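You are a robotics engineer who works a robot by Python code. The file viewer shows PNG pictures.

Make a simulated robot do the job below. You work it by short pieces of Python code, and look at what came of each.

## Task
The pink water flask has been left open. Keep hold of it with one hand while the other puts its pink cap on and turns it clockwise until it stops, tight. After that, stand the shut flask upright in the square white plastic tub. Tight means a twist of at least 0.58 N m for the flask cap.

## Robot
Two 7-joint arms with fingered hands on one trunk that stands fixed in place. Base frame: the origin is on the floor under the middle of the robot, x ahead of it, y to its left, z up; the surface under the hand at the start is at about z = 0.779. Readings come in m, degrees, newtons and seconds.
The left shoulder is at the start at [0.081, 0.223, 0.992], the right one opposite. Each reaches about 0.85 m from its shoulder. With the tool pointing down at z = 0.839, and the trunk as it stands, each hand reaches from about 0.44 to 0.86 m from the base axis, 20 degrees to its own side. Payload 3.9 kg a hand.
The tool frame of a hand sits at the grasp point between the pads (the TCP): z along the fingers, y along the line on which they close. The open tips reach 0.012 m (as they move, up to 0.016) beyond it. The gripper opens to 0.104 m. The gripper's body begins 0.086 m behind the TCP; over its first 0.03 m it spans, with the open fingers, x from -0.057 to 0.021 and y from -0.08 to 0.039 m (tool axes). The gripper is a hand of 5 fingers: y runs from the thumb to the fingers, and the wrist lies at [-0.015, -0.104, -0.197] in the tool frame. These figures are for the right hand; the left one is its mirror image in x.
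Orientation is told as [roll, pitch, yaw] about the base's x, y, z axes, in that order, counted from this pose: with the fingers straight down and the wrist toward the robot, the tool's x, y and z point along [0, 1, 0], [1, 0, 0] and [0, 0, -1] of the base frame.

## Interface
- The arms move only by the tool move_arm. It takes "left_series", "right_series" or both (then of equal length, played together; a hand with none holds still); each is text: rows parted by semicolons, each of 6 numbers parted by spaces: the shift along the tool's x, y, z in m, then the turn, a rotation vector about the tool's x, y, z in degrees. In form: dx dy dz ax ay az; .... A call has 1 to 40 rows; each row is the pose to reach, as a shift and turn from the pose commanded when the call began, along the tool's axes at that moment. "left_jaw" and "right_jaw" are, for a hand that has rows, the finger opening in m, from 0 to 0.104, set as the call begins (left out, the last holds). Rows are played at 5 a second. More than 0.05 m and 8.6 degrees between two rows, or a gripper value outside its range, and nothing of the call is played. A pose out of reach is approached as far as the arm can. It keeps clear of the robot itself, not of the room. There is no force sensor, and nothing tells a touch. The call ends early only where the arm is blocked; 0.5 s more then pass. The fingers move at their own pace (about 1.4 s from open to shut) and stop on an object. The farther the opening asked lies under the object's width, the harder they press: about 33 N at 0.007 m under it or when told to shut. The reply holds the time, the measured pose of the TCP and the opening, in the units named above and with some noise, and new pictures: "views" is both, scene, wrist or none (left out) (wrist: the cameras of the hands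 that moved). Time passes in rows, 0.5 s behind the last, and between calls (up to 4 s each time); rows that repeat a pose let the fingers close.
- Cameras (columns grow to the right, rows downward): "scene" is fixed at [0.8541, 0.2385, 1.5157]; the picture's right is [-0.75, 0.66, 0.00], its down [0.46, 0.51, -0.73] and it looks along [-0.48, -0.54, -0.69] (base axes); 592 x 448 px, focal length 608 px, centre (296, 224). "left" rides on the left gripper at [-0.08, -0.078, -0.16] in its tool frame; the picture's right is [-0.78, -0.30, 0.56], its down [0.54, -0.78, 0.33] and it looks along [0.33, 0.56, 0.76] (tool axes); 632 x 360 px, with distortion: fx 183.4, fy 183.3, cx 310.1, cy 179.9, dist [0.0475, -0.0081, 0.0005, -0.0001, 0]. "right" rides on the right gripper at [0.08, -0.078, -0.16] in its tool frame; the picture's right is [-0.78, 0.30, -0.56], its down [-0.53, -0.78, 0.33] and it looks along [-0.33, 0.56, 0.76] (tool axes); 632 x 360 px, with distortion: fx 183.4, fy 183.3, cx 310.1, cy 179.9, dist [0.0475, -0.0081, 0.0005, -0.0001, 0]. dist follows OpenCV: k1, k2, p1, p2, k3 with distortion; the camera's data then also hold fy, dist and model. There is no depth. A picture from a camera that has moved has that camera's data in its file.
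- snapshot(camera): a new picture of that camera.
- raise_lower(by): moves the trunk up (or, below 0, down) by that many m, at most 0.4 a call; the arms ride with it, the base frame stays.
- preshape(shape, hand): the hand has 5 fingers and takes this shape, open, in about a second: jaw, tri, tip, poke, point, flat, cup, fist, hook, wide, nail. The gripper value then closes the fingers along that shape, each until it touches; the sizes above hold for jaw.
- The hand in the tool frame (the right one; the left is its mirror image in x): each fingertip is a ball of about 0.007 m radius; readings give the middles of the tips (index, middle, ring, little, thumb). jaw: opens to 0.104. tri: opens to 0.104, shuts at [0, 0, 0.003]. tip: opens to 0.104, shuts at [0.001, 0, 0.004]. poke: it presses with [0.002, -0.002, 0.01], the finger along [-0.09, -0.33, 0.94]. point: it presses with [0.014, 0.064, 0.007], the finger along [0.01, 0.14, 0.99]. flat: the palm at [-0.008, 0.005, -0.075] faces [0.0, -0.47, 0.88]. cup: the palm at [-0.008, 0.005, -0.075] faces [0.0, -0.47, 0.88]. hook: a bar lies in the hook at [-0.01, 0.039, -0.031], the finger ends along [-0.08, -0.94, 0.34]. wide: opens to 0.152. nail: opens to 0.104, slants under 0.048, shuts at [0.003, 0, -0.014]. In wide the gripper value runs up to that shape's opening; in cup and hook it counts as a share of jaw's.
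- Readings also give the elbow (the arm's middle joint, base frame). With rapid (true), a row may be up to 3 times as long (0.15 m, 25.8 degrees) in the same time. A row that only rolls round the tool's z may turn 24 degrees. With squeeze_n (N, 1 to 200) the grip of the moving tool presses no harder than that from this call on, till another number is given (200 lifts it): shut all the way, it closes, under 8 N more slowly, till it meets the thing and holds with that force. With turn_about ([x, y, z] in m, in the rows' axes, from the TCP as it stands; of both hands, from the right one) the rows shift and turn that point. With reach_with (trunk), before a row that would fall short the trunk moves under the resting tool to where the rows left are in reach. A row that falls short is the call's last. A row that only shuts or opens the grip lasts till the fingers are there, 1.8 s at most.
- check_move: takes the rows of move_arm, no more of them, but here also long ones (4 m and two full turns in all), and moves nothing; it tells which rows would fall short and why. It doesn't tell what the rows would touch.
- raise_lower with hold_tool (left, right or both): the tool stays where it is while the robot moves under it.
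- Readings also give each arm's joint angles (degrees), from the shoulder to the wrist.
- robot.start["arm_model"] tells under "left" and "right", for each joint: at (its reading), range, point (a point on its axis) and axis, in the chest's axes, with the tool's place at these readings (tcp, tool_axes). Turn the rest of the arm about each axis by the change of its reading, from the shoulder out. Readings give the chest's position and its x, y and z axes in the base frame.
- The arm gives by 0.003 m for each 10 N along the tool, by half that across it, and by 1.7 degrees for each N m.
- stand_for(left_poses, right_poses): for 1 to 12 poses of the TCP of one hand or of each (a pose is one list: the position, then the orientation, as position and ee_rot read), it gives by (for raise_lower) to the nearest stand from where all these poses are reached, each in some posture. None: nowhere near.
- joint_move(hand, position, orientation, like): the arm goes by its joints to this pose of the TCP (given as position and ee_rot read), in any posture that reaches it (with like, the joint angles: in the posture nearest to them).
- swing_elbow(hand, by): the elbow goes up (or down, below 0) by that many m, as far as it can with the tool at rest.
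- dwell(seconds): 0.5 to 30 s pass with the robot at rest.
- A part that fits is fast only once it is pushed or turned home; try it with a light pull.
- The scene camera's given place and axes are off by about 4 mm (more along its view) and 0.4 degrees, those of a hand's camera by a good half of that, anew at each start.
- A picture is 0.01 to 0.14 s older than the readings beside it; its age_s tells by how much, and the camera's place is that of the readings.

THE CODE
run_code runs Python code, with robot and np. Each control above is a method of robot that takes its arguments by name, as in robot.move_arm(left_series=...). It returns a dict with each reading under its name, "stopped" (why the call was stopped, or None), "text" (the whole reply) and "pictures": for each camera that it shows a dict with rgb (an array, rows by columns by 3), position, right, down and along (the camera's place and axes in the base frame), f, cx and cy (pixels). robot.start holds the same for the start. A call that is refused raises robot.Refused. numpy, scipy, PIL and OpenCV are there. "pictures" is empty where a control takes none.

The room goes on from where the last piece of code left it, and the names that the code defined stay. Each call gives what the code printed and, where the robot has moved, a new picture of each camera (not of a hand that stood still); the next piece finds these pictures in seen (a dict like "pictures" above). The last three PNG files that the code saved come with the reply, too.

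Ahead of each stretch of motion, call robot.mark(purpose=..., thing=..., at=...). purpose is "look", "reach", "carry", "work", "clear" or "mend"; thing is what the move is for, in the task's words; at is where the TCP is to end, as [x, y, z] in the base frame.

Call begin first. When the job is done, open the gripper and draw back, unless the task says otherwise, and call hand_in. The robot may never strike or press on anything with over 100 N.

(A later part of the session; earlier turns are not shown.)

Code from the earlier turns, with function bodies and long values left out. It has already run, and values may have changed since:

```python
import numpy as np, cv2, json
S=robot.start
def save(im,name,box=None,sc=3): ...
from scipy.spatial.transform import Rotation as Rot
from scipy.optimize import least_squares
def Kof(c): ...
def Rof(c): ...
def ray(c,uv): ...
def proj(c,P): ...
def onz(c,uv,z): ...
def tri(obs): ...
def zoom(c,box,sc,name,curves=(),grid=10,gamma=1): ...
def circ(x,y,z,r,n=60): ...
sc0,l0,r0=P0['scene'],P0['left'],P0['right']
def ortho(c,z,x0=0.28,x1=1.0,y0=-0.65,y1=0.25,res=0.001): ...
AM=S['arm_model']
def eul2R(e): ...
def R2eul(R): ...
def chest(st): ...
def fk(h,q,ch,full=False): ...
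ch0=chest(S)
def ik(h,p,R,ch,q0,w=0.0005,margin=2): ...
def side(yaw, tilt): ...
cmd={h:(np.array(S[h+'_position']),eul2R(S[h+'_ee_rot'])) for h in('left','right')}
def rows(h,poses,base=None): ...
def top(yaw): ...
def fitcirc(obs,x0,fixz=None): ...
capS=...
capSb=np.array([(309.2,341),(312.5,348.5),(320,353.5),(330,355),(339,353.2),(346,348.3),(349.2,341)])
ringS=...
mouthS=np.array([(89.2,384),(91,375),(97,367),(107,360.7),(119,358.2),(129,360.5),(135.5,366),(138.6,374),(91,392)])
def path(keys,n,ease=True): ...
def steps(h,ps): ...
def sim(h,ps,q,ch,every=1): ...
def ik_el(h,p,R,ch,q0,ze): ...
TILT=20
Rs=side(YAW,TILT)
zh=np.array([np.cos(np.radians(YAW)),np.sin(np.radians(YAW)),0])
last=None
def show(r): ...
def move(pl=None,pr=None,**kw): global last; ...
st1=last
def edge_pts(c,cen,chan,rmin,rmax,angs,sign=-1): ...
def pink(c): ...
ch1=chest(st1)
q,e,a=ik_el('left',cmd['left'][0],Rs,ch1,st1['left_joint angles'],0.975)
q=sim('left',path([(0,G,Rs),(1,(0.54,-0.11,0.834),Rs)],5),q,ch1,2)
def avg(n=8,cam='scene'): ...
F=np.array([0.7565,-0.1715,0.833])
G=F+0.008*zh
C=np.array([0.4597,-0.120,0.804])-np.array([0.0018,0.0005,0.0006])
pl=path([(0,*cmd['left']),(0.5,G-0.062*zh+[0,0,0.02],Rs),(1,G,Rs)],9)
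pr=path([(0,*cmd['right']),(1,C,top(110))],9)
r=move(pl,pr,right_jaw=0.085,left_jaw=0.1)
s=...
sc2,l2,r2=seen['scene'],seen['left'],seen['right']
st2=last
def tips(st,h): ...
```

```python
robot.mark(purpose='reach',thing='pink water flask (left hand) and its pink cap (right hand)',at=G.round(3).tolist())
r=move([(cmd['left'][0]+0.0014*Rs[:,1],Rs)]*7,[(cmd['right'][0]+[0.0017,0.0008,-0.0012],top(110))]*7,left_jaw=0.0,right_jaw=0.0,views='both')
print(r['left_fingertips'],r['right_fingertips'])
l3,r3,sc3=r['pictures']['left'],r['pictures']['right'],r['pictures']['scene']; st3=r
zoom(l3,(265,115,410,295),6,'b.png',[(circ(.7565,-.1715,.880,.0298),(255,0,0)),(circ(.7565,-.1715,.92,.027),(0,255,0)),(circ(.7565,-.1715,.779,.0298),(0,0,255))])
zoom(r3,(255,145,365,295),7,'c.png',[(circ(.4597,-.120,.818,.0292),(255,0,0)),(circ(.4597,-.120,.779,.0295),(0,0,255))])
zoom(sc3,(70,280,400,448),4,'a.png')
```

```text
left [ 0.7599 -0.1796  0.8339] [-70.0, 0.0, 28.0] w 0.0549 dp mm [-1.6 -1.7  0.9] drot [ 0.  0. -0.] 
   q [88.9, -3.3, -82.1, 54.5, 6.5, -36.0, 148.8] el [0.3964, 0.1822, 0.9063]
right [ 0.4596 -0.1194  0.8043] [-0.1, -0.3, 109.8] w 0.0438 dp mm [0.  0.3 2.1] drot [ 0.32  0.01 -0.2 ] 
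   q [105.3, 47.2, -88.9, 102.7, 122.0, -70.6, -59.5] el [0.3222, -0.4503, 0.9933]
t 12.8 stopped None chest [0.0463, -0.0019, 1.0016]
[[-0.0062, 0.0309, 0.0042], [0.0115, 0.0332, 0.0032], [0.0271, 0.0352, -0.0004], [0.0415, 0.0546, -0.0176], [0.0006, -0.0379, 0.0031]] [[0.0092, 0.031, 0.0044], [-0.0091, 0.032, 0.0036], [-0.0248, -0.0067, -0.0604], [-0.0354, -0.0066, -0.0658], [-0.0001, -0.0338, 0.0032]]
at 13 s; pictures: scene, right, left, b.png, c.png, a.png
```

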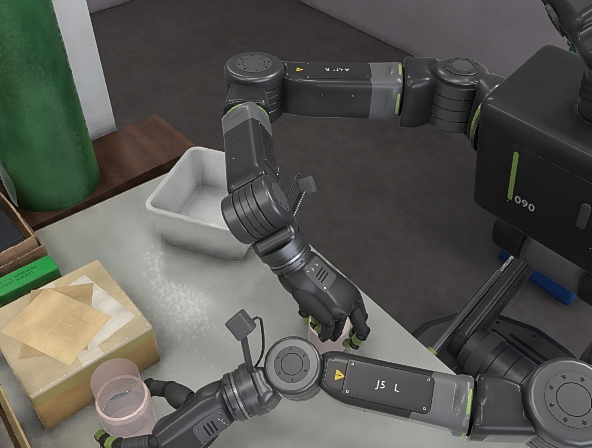

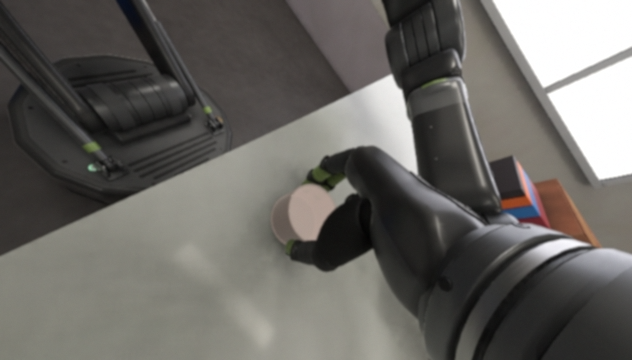

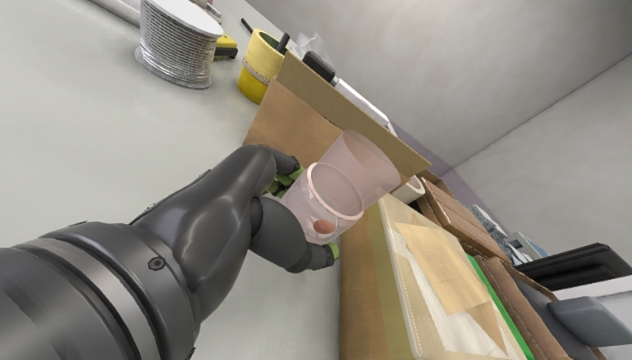

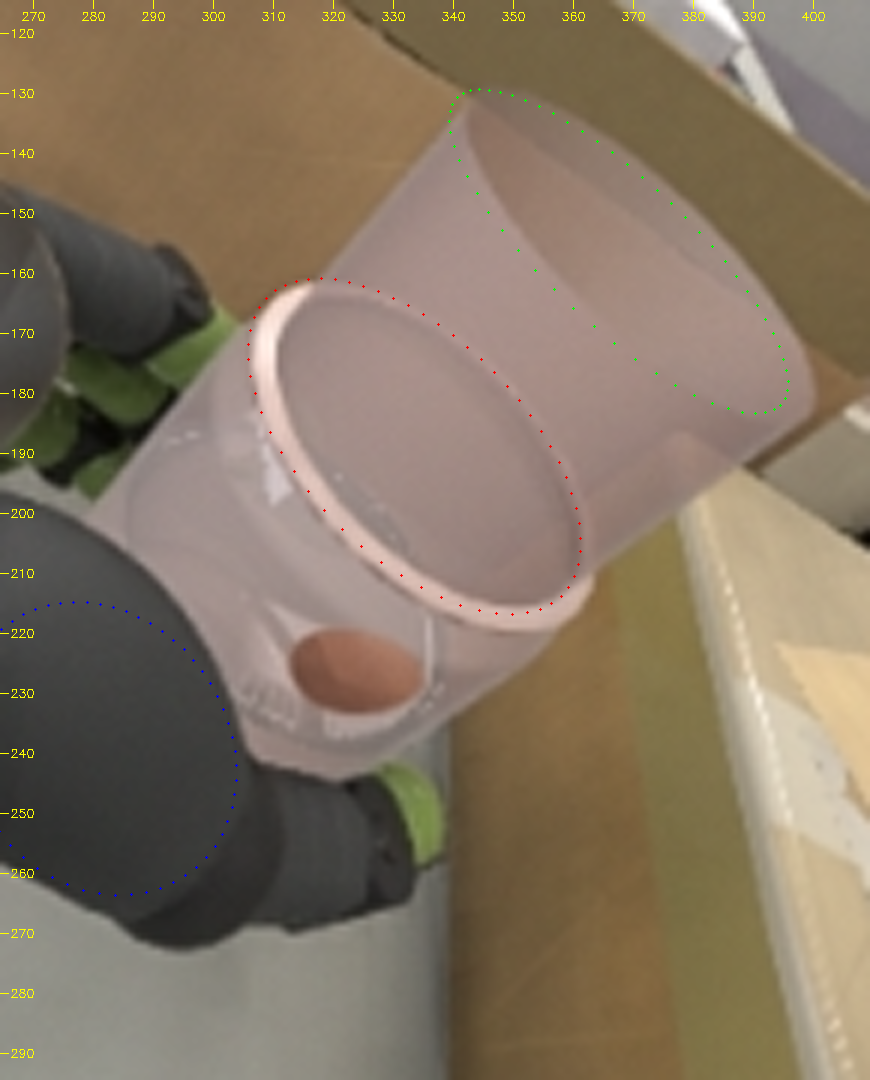

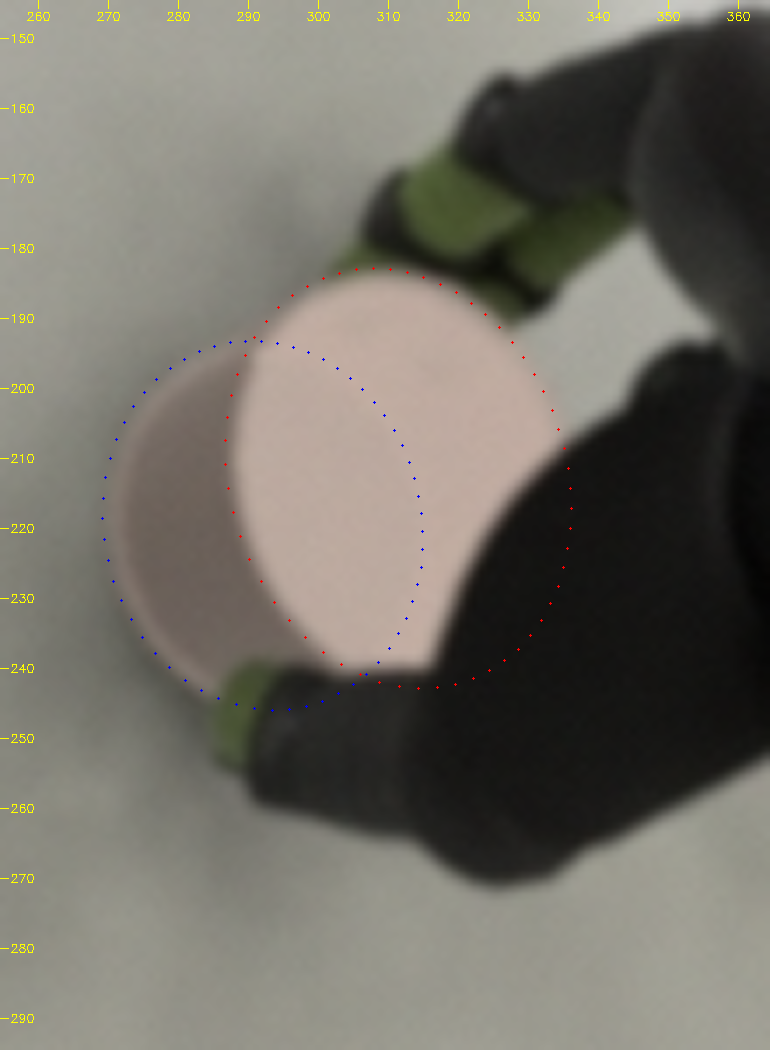

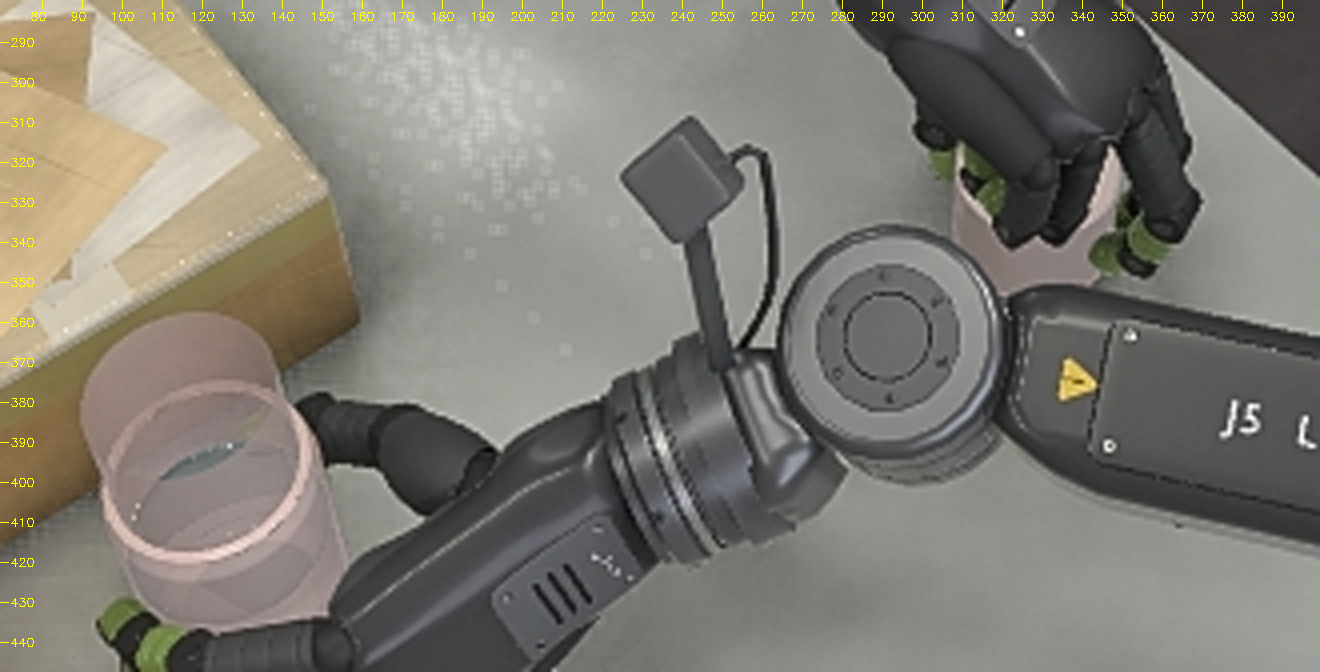

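```python
ch=chest(last)
q=sim('left',path([(0,np.array(S['left_position']),eul2R(S['left_ee_rot'])),(1,np.array(st1['left_position']),Rs)],18),S['left_joint angles'],ch0,100)
print('actual',st1['left_joint angles'],st1['left_elbow'])
W=np.array([0.545,-0.115])
for yaw in(-50,-62,-72):
    R2=side(yaw,TILT); z2=np.array([np.cos(np.radians(yaw)),np.sin(np.radians(yaw)),0])
    for ze in(0.906,0.935):
        q,e,a=ik_el('left',cmd['left'][0],Rs,ch,last['left_joint angles'],ze)
        print('yaw',yaw,ze,q.round(0))
        q=sim('left',path([(0,*cmd['left']),(1,np.r_[W,0.833]+0.008*z2,R2)],8),q,ch,100)
```

```text
0 [ 0.445 -0.014  1.073] [ 130.   13.  -64.  100.   81. -113.   85.] 0.0 0.0 elbow [0.369 0.278 1.138]
17 [ 0.708 -0.076  0.906] [ 83.  16. -65.  88.  14. -51. 131.] 0.0 0.0 elbow [0.38  0.297 0.882]
actual [86.4, 18.0, -70.7, 89.2, 14.8, -51.2, 136.3] [0.3849, 0.305, 0.9038]
yaw -50 0.906 [ 89.  -4. -82.  54.   6. -35. 149.]
0 [ 0.744 -0.173  0.833] [ 88.  -1. -82.  61.   4. -41. 151.] 0.0 0.0 elbow [0.397 0.198 0.899]
7 [ 0.55  -0.121  0.833] [ 78.   9. -85. 111.  -9. -90. 158.] 0.0 0.0 elbow [0.375 0.257 0.846]
yaw -50 0.935 [ 95.  -3. -94.  54.   9. -34. 160.]
0 [ 0.744 -0.173  0.833] [ 94.  -1. -94.  61.   8. -40. 162.] 0.0 0.0 elbow [0.405 0.199 0.933]
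7 [ 0.55  -0.121  0.833] [ 89.   9. -96. 111.  -1. -91. 170.] 0.0 0.0 elbow [0.398 0.256 0.905]
yaw -62 0.906 [ 89.  -4. -82.  54.   6. -35. 149.]
0 [ 0.744 -0.173  0.833] [ 88.  -1. -82.  61.   5. -40. 150.] 0.0 0.0 elbow [0.397 0.2   0.9  ]
7 [ 0.549 -0.122  0.833] [ 79.  17. -85. 114.  -5. -74. 155.] 0.0 0.0 elbow [0.372 0.299 0.856]
yaw -62 0.935 [ 95.  -3. -94.  54.   9. -34. 160.]
0 [ 0.744 -0.173  0.833] [ 94.  -0. -94.  61.   8. -39. 161.] 0.0 0.0 elbow [0.405 0.201 0.933]
7 [ 0.549 -0.122  0.833] [ 90.  17. -96. 114.  -1. -75. 167.] 0.0 0.0 elbow [0.393 0.298 0.912]
yaw -72 0.906 [ 89.  -4. -82.  54.   6. -35. 149.]
0 [ 0.744 -0.173  0.833] [ 88.  -0. -82.  61.   6. -38. 150.] 0.0 0.0 elbow [0.398 0.202 0.901]
7 [ 0.547 -0.123  0.833] [ 81.  22. -85. 114.  -0. -59. 152.] 0.0 0.0 elbow [0.368 0.328 0.868]
yaw -72 0.935 [ 95.  -3. -94.  54.   9. -34. 160.]
0 [ 0.744 -0.173  0.833] [ 95.  -0. -94.  61.   8. -38. 161.] 0.0 0.0 elbow [0.406 0.203 0.934]
7 [ 0.547 -0.123  0.833] [ 91.  22. -96. 114.  -0. -59. 164.] 0.0 0.0 elbow [0.386 0.328 0.919]
at 13 s; pictures: none, as the robot has not moved
```

```python
YAW2=-70; Rs2=side(YAW2,TILT); z2=np.array([np.cos(np.radians(YAW2)),np.sin(np.radians(YAW2)),0])
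GW=np.r_[W,0.833]+0.008*z2
pL,_=cmd['left']; pR,_=cmd['right']
pl=path([(0,pL,Rs),(0.2,pL+[-0.012,0.006,0.016],Rs),(0.55,(0.655,-0.147,0.857),side(-66,TILT)),(1,GW+[0,0,0.018],Rs2)],16)
pr=path([(0,pR,top(110)),(0.2,pR+[0.001,-0.004,0.035],top(110)),(0.6,(0.475,-0.17,0.93),top(118)),(1,(0.51,-0.175,0.98),top(130))],16)
print(steps('left',pl),steps('right',pr))
c=robot.check_move(left_series=rows('left',pl),right_series=rows('right',pr)); print(c['text'][:200])
if 'every row is in reach' in c['text']:
    robot.mark(purpose='carry',thing='pink water flask (left hand) and its pink cap (right hand)',at=GW.round(3).tolist())
    r=move(pl,pr); print(r['left_fingertips'],r['right_fingertips'])
```

```text
[0.025 0.89 ] [0.022 2.205]
every row is in reach
left fingertips at the last pose, as now bent (base frame): [[0.578, -0.117, 0.857], [0.578, -0.111, 0.841], [0.578, -0.102, 0.827], [0.588, -0.076, 0.819], [0.512, -0.138, 0.851
left [ 0.5467 -0.1217  0.8534] [-70.1, 0.0, 19.8] w 0.0423 dp mm [-1.   0.8  2.4] drot [-0.09 -0.03 -0.2 ] 
   q [80.2, 21.2, -81.3, 115.5, 1.7, -63.8, 149.0] el [0.3668, 0.3191, 0.8664]
right [ 0.5096 -0.1733  0.9816] [-0.1, 0.0, 129.9] w 0.0426 dp mm [-0.4  1.7  1.6] drot [ 0.06 -0.08 -0.1 ] 
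   q [119.6, 35.6, -80.3, 70.7, 135.1, -108.4, -78.9] el [0.3472, -0.3981, 1.0652]
t 16.9 stopped None chest [0.0446, -0.0004, 1.0029]
[[-0.0052, 0.0294, 0.0041], [0.0129, 0.0311, 0.0041], [0.028, 0.0337, 0.0005], [0.0417, 0.039, -0.0116], [0.0001, -0.0326, 0.0033]] [[0.0079, 0.0315, 0.0034], [-0.0104, 0.0309, 0.0041], [-0.026, -0.0035, -0.0655], [-0.0367, -0.0057, -0.0696], [-0.0014, -0.0342, 0.0035]]
at 17 s; pictures: scene, right, left
```

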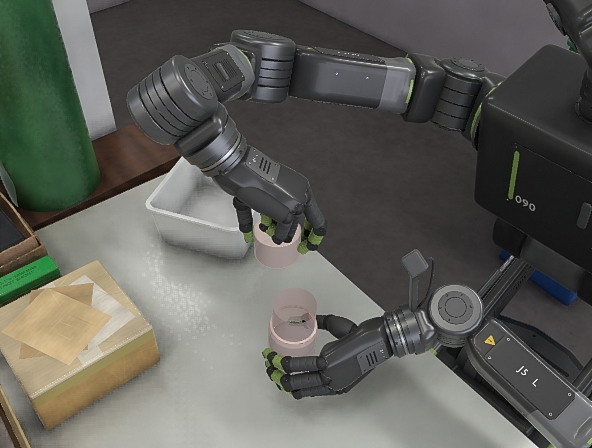

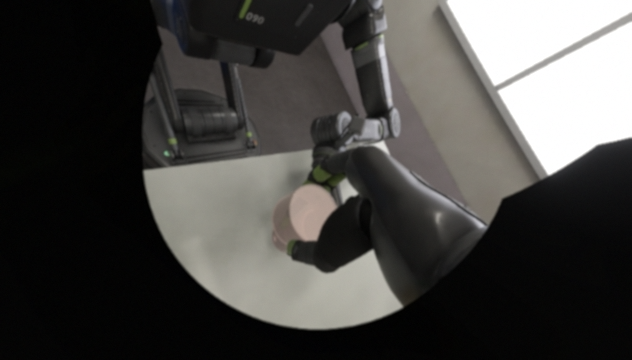

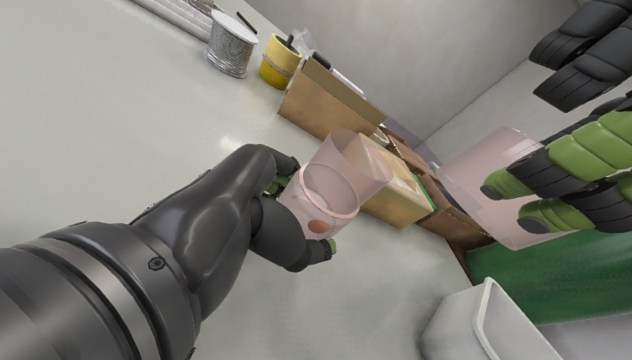

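```python
sc4,l4,r4=seen['scene'],seen['left'],seen['right']; st4=last
def tool(st,h): return np.array(st[h+'_position']),eul2R(st[h+'_ee_rot'])
def multi(cam,n=6):
    ps=[robot.snapshot(camera=cam)['pictures'][cam] for i in range(n)]
    c=dict(ps[-1]); c['rgb']=np.mean([p['rgb'] for p in ps],0).round().astype(np.uint8); return c
l4=multi('left'); sc4=multi('scene')
def circ3(c,ax,r,n=60):
    ax=np.array(ax)/np.linalg.norm(ax); u=np.cross(ax,[0,1,0]);u/=np.linalg.norm(u);v=np.cross(ax,u)
    t=np.linspace(0,2*np.pi,n,endpoint=False); return np.array(c)+r*(np.outer(np.cos(t),u)+np.outer(np.sin(t),v))
zoom(l4,(265,115,410,265),8,'b.png')
zoom(sc4,(235,195,365,405),6,'a.png')
zoom(l2,(265,115,410,265),8,'c.png')
```

```text
at 17 s; pictures: b.png, a.png, c.png
```

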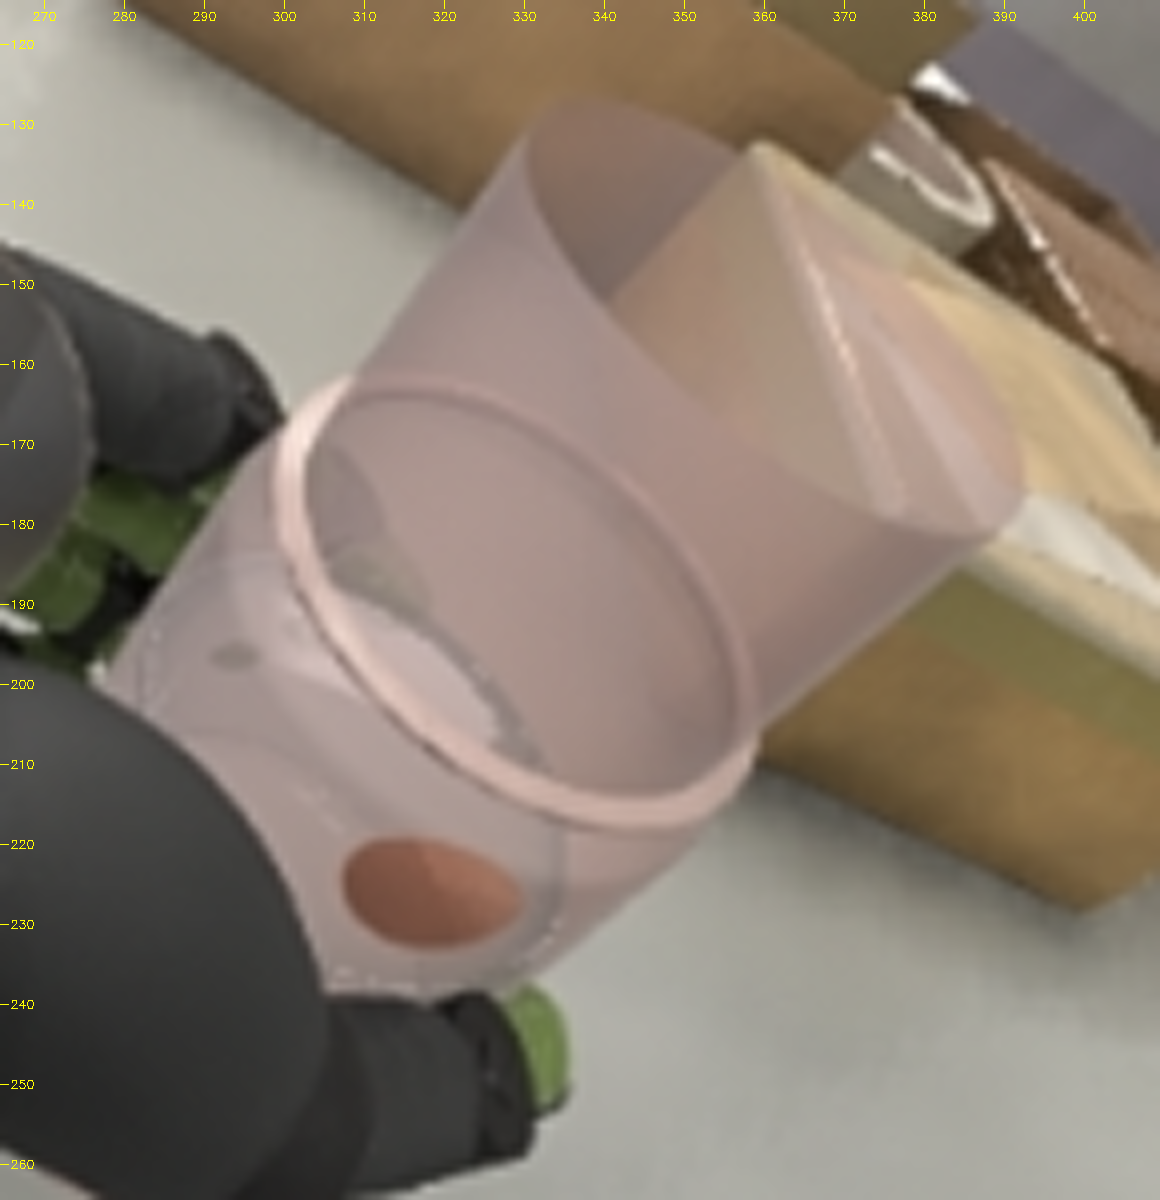

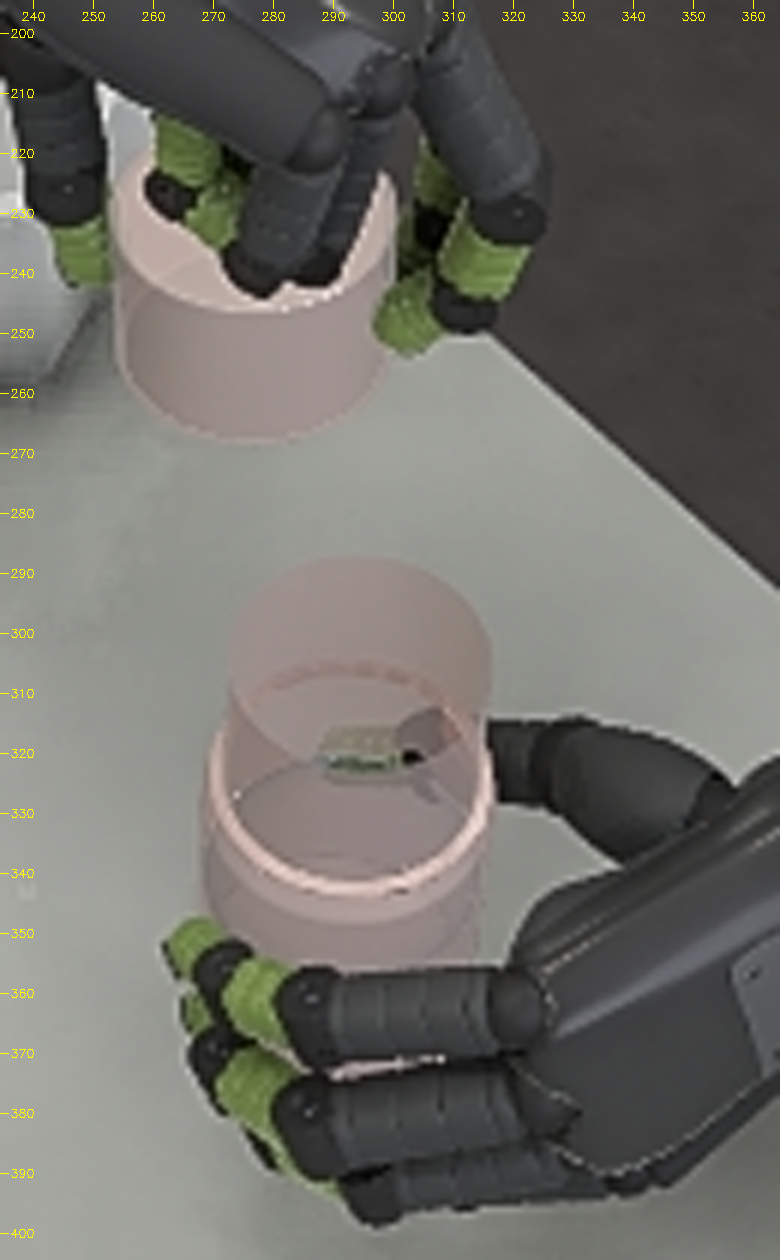

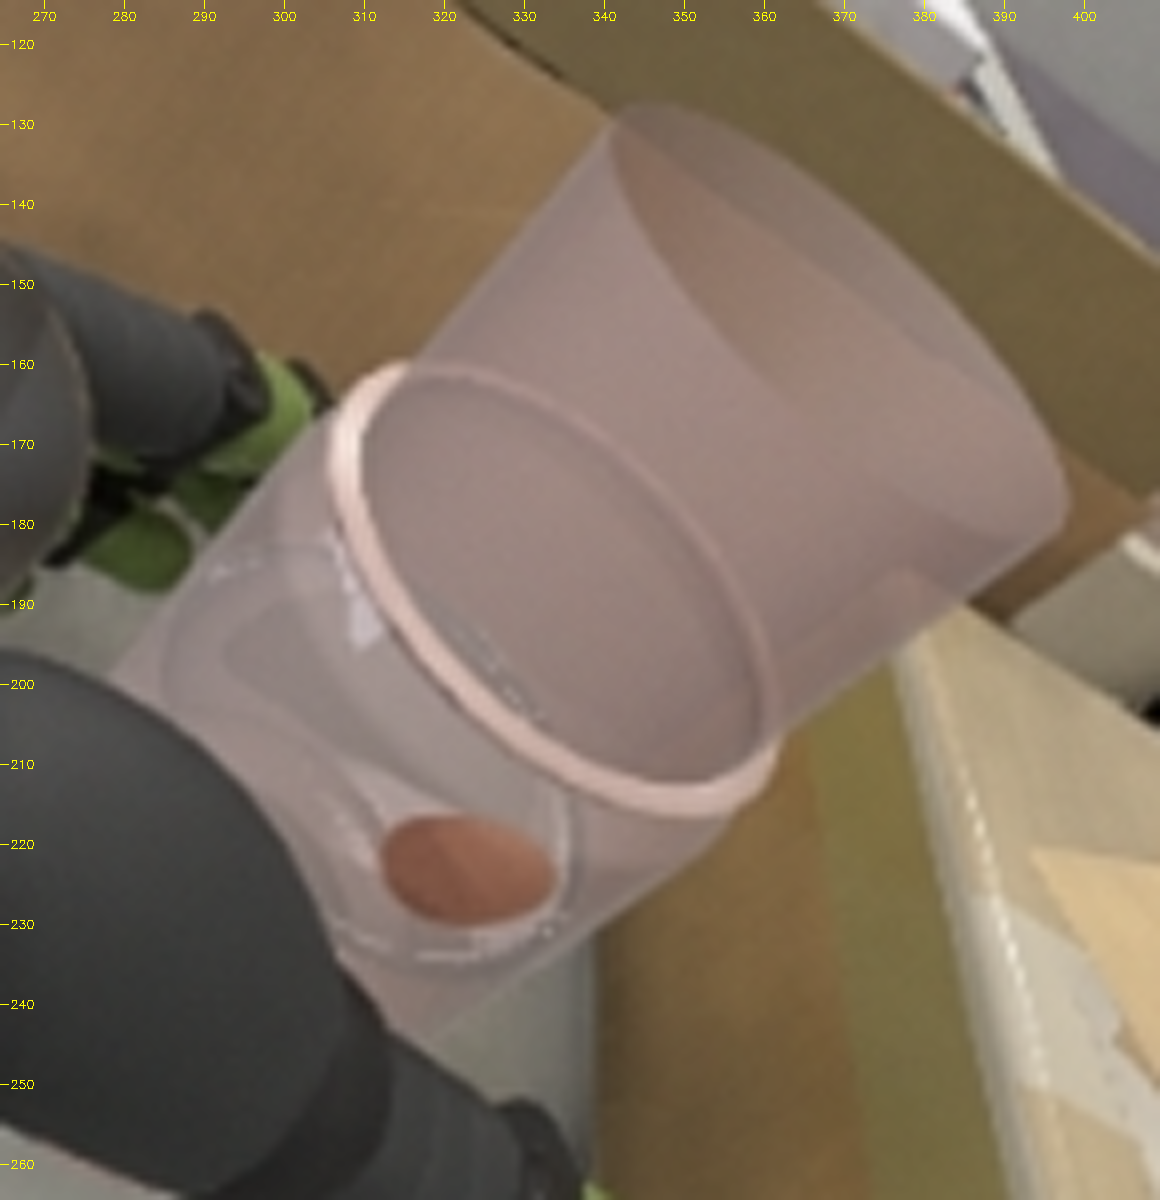

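```python
def zz(pts,box,sc): return np.array(pts,float)/sc+np.array(box[:2])-0.5
def axv(a): 
    v=np.array([np.tan(a[0]),np.tan(a[1]),1.]); return v/np.linalg.norm(v)
def cres(c,cen,ax,r,pts):
    uv=proj(c,circ3(cen,ax,r,360)); res=[]
    for p in pts:
        i=np.linalg.norm(uv-p,axis=1).argmin(); t=uv[(i+1)%360]-uv[i-1]; t/=np.linalg.norm(t); e=p-uv[i]; res.append(t[0]*e[1]-t[1]*e[0])
    return res
def sres(c,cen,ax,r,pts):
    res=[]
    for p in pts:
        v=ray(c,p); n=np.cross(v,ax); n/=np.linalg.norm(n); d=abs((cen-c['position'])@n)
        res.append((d-r)/np.linalg.norm(cen-c['position'])*c['f'])
    return res
B=(265,115)
o2=dict(mouth=zz([(611,125),(650,101),(720,113),(800,153),(900,232),(1000,350),(1055,440),(1069,495),(1050,535),(618,170),(660,255),(720,325)],B,8),
 ring=zz([(400,361),(350,385),(329,440),(336,510),(372,595),(440,690),(530,765),(620,805),(690,816),(750,798),(777,755)],B,8),
 neck=zz([(420,350),(510,243),(600,135),(790,725),(900,645),(1030,552)],B,8),body=zz([(120,655),(200,558),(300,437),(450,1018),(560,950),(690,862)],B,8))
o4=dict(mouth=zz([(527,140),(545,105),(590,94),(660,108),(730,140),(980,365),(1015,430),(1025,480),(1005,527),(535,200),(580,275),(640,345),(720,420),(800,480),(880,520)],B,8),
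 ring=zz([(345,379),(295,415),(273,485),(290,565),(345,660),(430,745),(520,800),(620,828),(700,818),(750,772)],B,8),
 neck=zz([(365,362),(440,255),(515,150),(770,720),(880,630),(990,543)],B,8),body=zz([(115,660),(170,575),(235,482),(545,968),(610,915),(690,850)],B,8))
os4=dict(mouth=zz([(230,660),(245,610),(290,572),(360,556),(430,572),(478,615),(492,660),(250,720),(300,757)],(235,195),6),
 ring=zz([(210,775),(225,830),(275,878),(350,896),(420,882),(475,835),(494,785)],(235,195),6),neck=zz([(226,700),(489,720)],(235,195),6),body=zz([(201,850),(482,900)],(235,195),6))
def fres(c,o,cen,ax,sh):
    rr,rm,hm,rb=sh; res=[]
    if 'ring' in o: res+=cres(c,cen,ax,rr,o['ring'])
    if 'mouth' in o: res+=cres(c,cen+ax*hm,ax,rm,o['mouth'])
    if 'neck' in o: res+=sres(c,cen,ax,rm,o['neck'])
    if 'body' in o: res+=sres(c,cen,ax,rb,o['body'])
    return res
def lsq(f,x0):
    x0=np.array(x0,float); s=least_squares(lambda d:np.array(f(x0+d*1e-3)),np.zeros(len(x0)),diff_step=None,jac='3-point',loss='soft_l1',f_scale=0.5)
    return x0+s.x*1e-3,np.sqrt(np.mean(s.fun**2))
x,e=lsq(lambda v:fres(l2,o2,v[:3],axv(v[3:5]),(0.0298,*v[5:])),[.7565,-.1715,.88,0,0,.027,.039,.03]); print('upright',x.round(4),np.degrees(x[3:5]).round(2),e)
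SH=(0.0298,*x[5:]); x2=x
x,e=lsq(lambda v:fres(l4,o4,v[:3],axv(v[3:5]),SH),[.545,-.115,.9,0,0]); print('now L',x.round(4),np.degrees(x[3:5]).round(2),e); x4=x
x,e=lsq(lambda v:fres(sc4,os4,np.r_[v[:2],x4[2]],axv(v[2:4]),SH),[.545,-.115,0,0]); print('now S',x.round(4),np.degrees(x[2:4]).round(2),e)
x,e=lsq(lambda v:fres(sc0,dict(ring=ringS,mouth=mouthS),np.r_[v[:2],x2[2]],axv(v[2:4]),SH),[.757,-.175,0,0]); print('start S',x.round(4),np.degrees(x[2:4]).round(2),e)
for st,x in((st2,x2),(st4,x4)):
    p,R=tool(st,'left'); a=axv(x[3:5]); print('tool: ring',(R.T@(x[:3]-p)).round(4),'axis',(R.T@a).round(3),'axis at tcp height',(R.T@(x[:3]-a*((x[:3]-p)@a)-p)).round(4))
```

```text
upright [ 7.528e-01 -1.696e-01  8.813e-01 -1.700e-02 -1.000e-04  2.660e-02
  4.060e-02  3.110e-02] [-0.97 -0.  ] 0.30938103735135997
now L [ 0.5401 -0.1061  0.8988 -0.0193  0.068 ] [-1.11  3.9 ] 0.2743166835126807
now S [ 0.5451 -0.1148  0.0046  0.0878] [0.26 5.03] 0.20503198645059204
start S [ 0.7571 -0.1774  0.0052 -0.0074] [ 0.3  -0.43] 0.31308271930365394
tool: ring [-0.0409 -0.0004 -0.0279] axis [-0.937 -0.017 -0.349] axis at tcp height [ 0.0041  0.0004 -0.0111]
tool: ring [-0.037  -0.0009 -0.0314] axis [-0.914  0.005 -0.406] axis at tcp height [ 0.0055 -0.0012 -0.0125]
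at 17 s; pictures: none, as the robot has not moved
```

```python
def jaxes(h,q,ch):
    m=AM[h]; R=np.eye(3); out=[]
    for i in range(7):
        a=np.array(m['axis'][i]);a=a/np.linalg.norm(a); out.append(ch[1]@R@a); R=R@Rot.from_rotvec(a*np.radians(q[i]-m['at'][i])).as_matrix()
    return np.array(out)
ch=chest(st4)
e=fk('right',st4['right_joint angles'],ch,True)[2][3]; a=jaxes('right',st4['right_joint angles'],ch)[3]; print(e,a)
zoom(sc4,(170,10,370,140),5,'a.png',[(circ3(e+a*d,a,0.048),c) for d,c in((-.05,(255,0,0)),(0,(0,255,0)),(.05,(0,0,255)))])
print('left elbow axis',jaxes('left',st4['left_joint angles'],ch)[3])
r4=multi('right')
zoom(r4,(255,145,365,295),7,'c.png')
zoom(l4,(420,100,600,270),6,'b.png')
```

```text
[ 0.34893855 -0.39608988  1.06971451] [-0.35194264 -0.13606019  0.92603751]
left elbow axis [-0.35647646 -0.14196825 -0.92343374]
at 17 s; pictures: a.png, c.png, b.png
```

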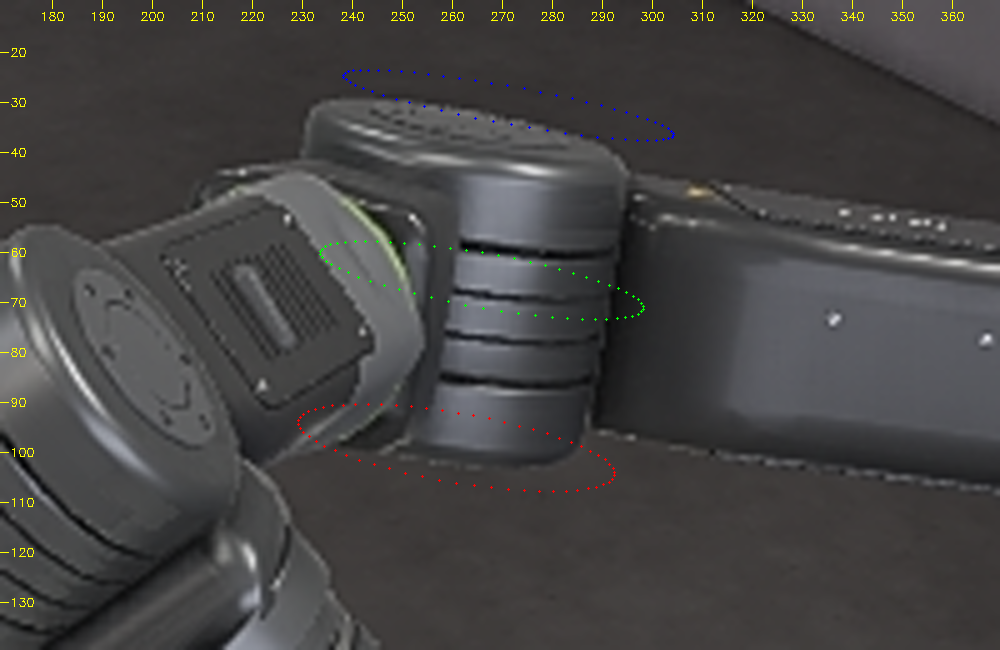

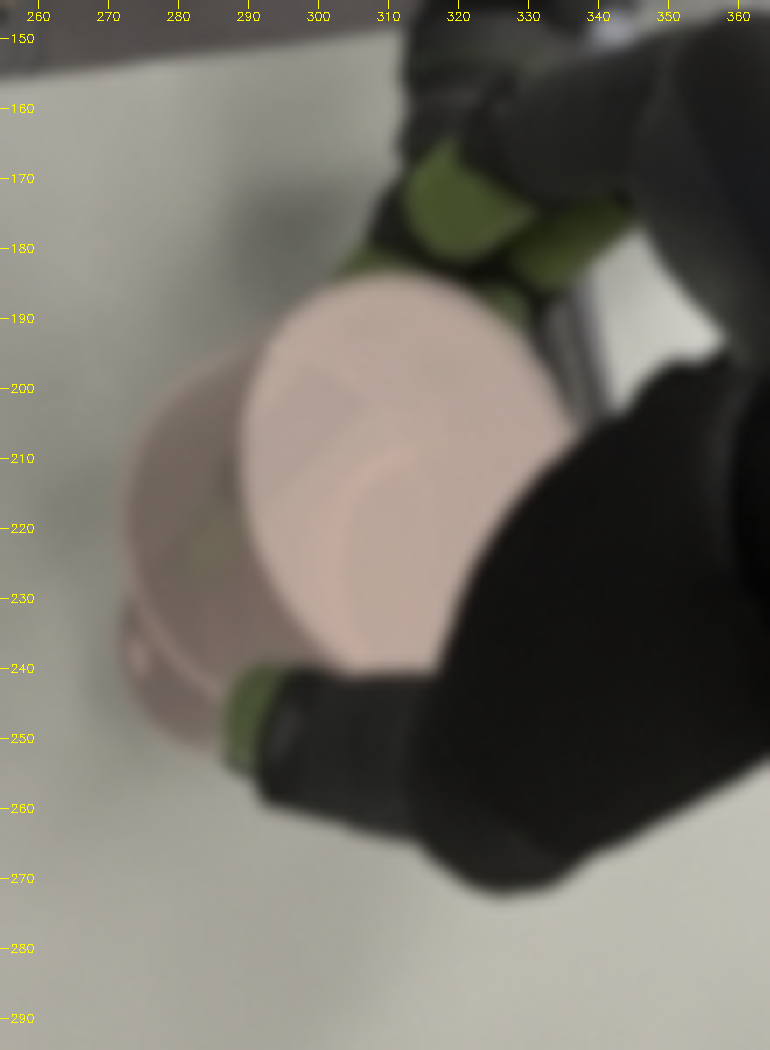

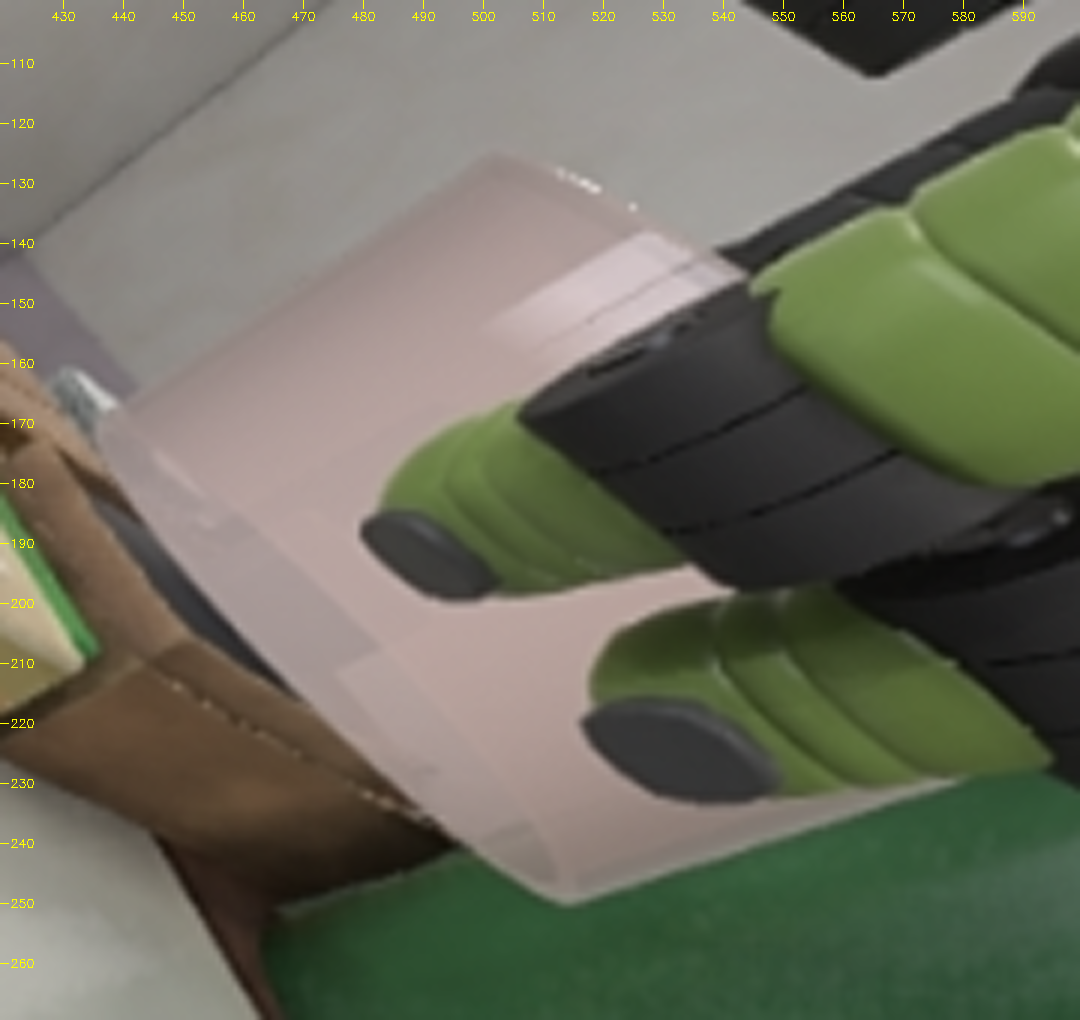

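```python
def capres(c,o,cen,ax,sh): # cen = centre of the cap's lower rim
    r,h=sh; res=[]
    if 'bot' in o: res+=cres(c,cen,ax,r,o['bot'])
    if 'top' in o: res+=cres(c,cen+ax*h,ax,r-0.0004,o['top'])
    if 'side' in o: res+=sres(c,cen,ax,r,o['side'])
    return res
cl4=dict(bot=zz([(96,428),(112,480),(190,583),(290,688),(400,795),(480,862),(545,902),(567,906)],(420,100),6),
  top=zz([(495,151),(540,163),(600,188),(680,230),(740,267)],(420,100),6),
  side=zz([(140,393),(300,282),(460,168),(620,890),(780,835),(950,781)],(420,100),6))
cs4=dict(bot=zz([(117,360),(140,402),(190,434),(250,445),(315,435),(365,408),(388,372)],(235,195),6),
  top=zz([(113,210),(125,172),(128,262),(180,298),(250,311),(320,305),(388,180)],(235,195),6),side=zz([(114,300),(397,250)],(235,195),6))
cr4=dict(top=zz([(240,450),(255,370),(295,310),(350,275),(410,271),(470,295),(530,350),(572,420),(250,540),(290,620),(335,665)],(255,145),7),
  bot=zz([(120,520),(135,440),(180,380),(130,590),(165,655),(210,697)],(255,145),7))
cr2=dict(top=zz([(243,450),(258,375),(300,312),(390,281),(460,298),(525,358),(565,425),(255,540),(295,615),(350,668)],(255,145),7),
  bot=zz([(122,520),(140,440),(185,380),(132,590),(175,660),(230,700),(290,713)],(255,145),7))
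for nm,c,o,st in(('L',l4,cl4,st4),('S',sc4,cs4,st4),('R',r4,cr4,st4),('R on table',r2,cr2,st2)):
    p,R=tool(st,'right')
    x,e=lsq(lambda v:capres(c,o,v[:3],axv(v[3:5]),(0.0295,v[5])),np.r_[p+[0,0,-.025],0,0,.039])
    print(nm,x.round(4),np.degrees(x[3:5]).round(2),round(e,2),'tool: rim',(R.T@(x[:3]-p)).round(4),'axis',(R.T@axv(x[3:5])).round(3))
x,e=lsq(lambda v:capres(sc0,dict(bot=capSb,top=capS),np.r_[v[:2],.779],axv(v[2:4]),v[4:]),[.46,-.125,0,0,.0295,.039]);print(x.round(4),np.degrees(x[2:4]),e)
```

```text
L [ 0.5091 -0.171   0.9569  0.0163 -0.0164  0.0401] [ 0.94 -0.94] 0.29 tool: rim [-0.0011  0.0021  0.0247] axis [-0.004 -0.023 -1.   ]
S [ 0.5151 -0.1794  0.9582 -0.0163  0.0155  0.0385] [-0.94  0.89] 0.18 tool: rim [-0.0003 -0.0082  0.0234] axis [ 0.001  0.022 -1.   ]
R [ 0.511  -0.1772  0.9664 -0.0123  0.0054  0.0352] [-0.71  0.31] 0.22 tool: rim [ 0.0015 -0.0039  0.0152] axis [ 0.004  0.012 -1.   ]
R on table [ 0.4604 -0.1194  0.7775 -0.009  -0.0116  0.0392] [-0.51 -0.66] 0.16 tool: rim [-0.0036  0.0003  0.0276] axis [ 0.011 -0.004 -1.   ]
[ 0.4637 -0.1281  0.017  -0.0011  0.0295  0.04  ] [ 0.97441794 -0.062959  ] 0.2925564293137026
at 17 s; pictures: none, as the robot has not moved
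```

```python
k=1.022
ring4=l4['position']+k*(x4[:3]-l4['position']); ring2=l2['position']+k*(x2[:3]-l2['position']); print(ring4,ring2)
SH=(0.0298*k,SH[1]*k,SH[2]*k,SH[3]*k); print(SH)
pm,Rm=tool(st4,'left')
ax4=axv(np.radians([-0.3,4.2]))
Rfix=Rot.align_vectors([[0,0,1]],[ax4])[0].as_matrix()
ringT=np.r_[W,ring2[2]-0.0005]
pm_new=ringT+Rfix@(pm-ring4)
pLn=pm_new-(pm-cmd['left'][0])*0.6; RLn=Rfix@cmd['left'][1]
print(pLn,R2eul(RLn))
pl=path([(0,*cmd['left']),(1,pLn,RLn)],6)+[(pLn,RLn)]*2
capT=np.array([-0.0015,-0.001,0.025])
Rr=top(130); zm=ring2[2]+SH[2]
pRn=np.r_[W,zm+0.012]-Rr@capT-np.array([0,0.001,0.001])
pr=path([(0,*cmd['right']),(0.55,(0.533,-0.135,0.976),Rr),(1,pRn,Rr)],8)
sim('left',pl,st4['left_joint angles'],ch,100); sim('right',pr,st4['right_joint angles'],ch,100)
robot.mark(purpose='carry',thing='pink cap over the pink water flask',at=pRn.round(3).tolist())
r=move(pl,pr); print(r['left_fingertips'],r['right_fingertips']); st5=r
l5,sc5,r5=multi('left'),multi('scene'),multi('right')
zoom(l5,(265,65,485,265),6,'b.png')
zoom(sc5,(235,235,365,405),7,'a.png')
zoom(r5,(245,145,365,295),7,'c.png')
```

```text
[ 0.54245518 -0.1077454   0.89703148] [ 0.75548977 -0.17092949  0.87953706]
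(0.0304556, np.float64(0.027160683223216103), np.float64(0.04148560101065796), np.float64(0.03173582536129197))
[ 0.54963595 -0.12621139  0.83303918] [-65.95035661  -1.15410749  19.9591957 ]
0 [ 0.548 -0.123  0.849] [ 80.  20. -82. 114.   2. -64. 149.] 0.0 0.0 elbow [0.369 0.32  0.866]
7 [ 0.55  -0.126  0.833] [ 81.  19. -83. 113.   3. -65. 147.] 0.0 0.0 elbow [0.371 0.314 0.868]
0 [ 0.514 -0.168  0.98 ] [ 119.   34.  -81.   69.  135. -109.  -80.] 0.0 0.0 elbow [ 0.353 -0.39   1.069]
7 [ 0.543 -0.116  0.957] [ 117.   25.  -82.   60.  132. -106.  -82.] 0.0 0.0 elbow [ 0.379 -0.343  1.064]
left [ 0.5491 -0.1243  0.8349] [-66.0, -1.1, 19.9] w 0.0423 dp mm [-0.5  1.9  1.9] drot [-0.07  0.03 -0.06] 
   q [81.1, 19.9, -83.3, 113.7, 3.1, -65.2, 146.7] el [0.3728, 0.3153, 0.8696]
right [ 0.5397 -0.1159  0.9587] [-0.1, 0.0, 129.9] w 0.0426 dp mm [-3.5  0.3  1.7] drot [ 0.06 -0.08 -0.1 ] 
   q [117.9, 25.5, -82.4, 61.9, 133.0, -105.0, -81.0] el [0.3752, -0.3444, 1.0689]
t 19.1 stopped None chest [0.0447, -0.0001, 1.0027]
[[-0.0065, 0.0295, 0.0035], [0.0104, 0.0306, 0.004], [0.0269, 0.0335, 0.0006], [0.0414, 0.0368, -0.0118], [0.0007, -0.0331, 0.0033]] [[0.0079, 0.0315, 0.0034], [-0.0104, 0.0309, 0.0041], [-0.026, -0.0035, -0.0655], [-0.0367, -0.0057, -0.0696], [-0.0014, -0.0342, 0.0035]]
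at 19 s; pictures: scene, right, left, b.png, a.png, c.png
```

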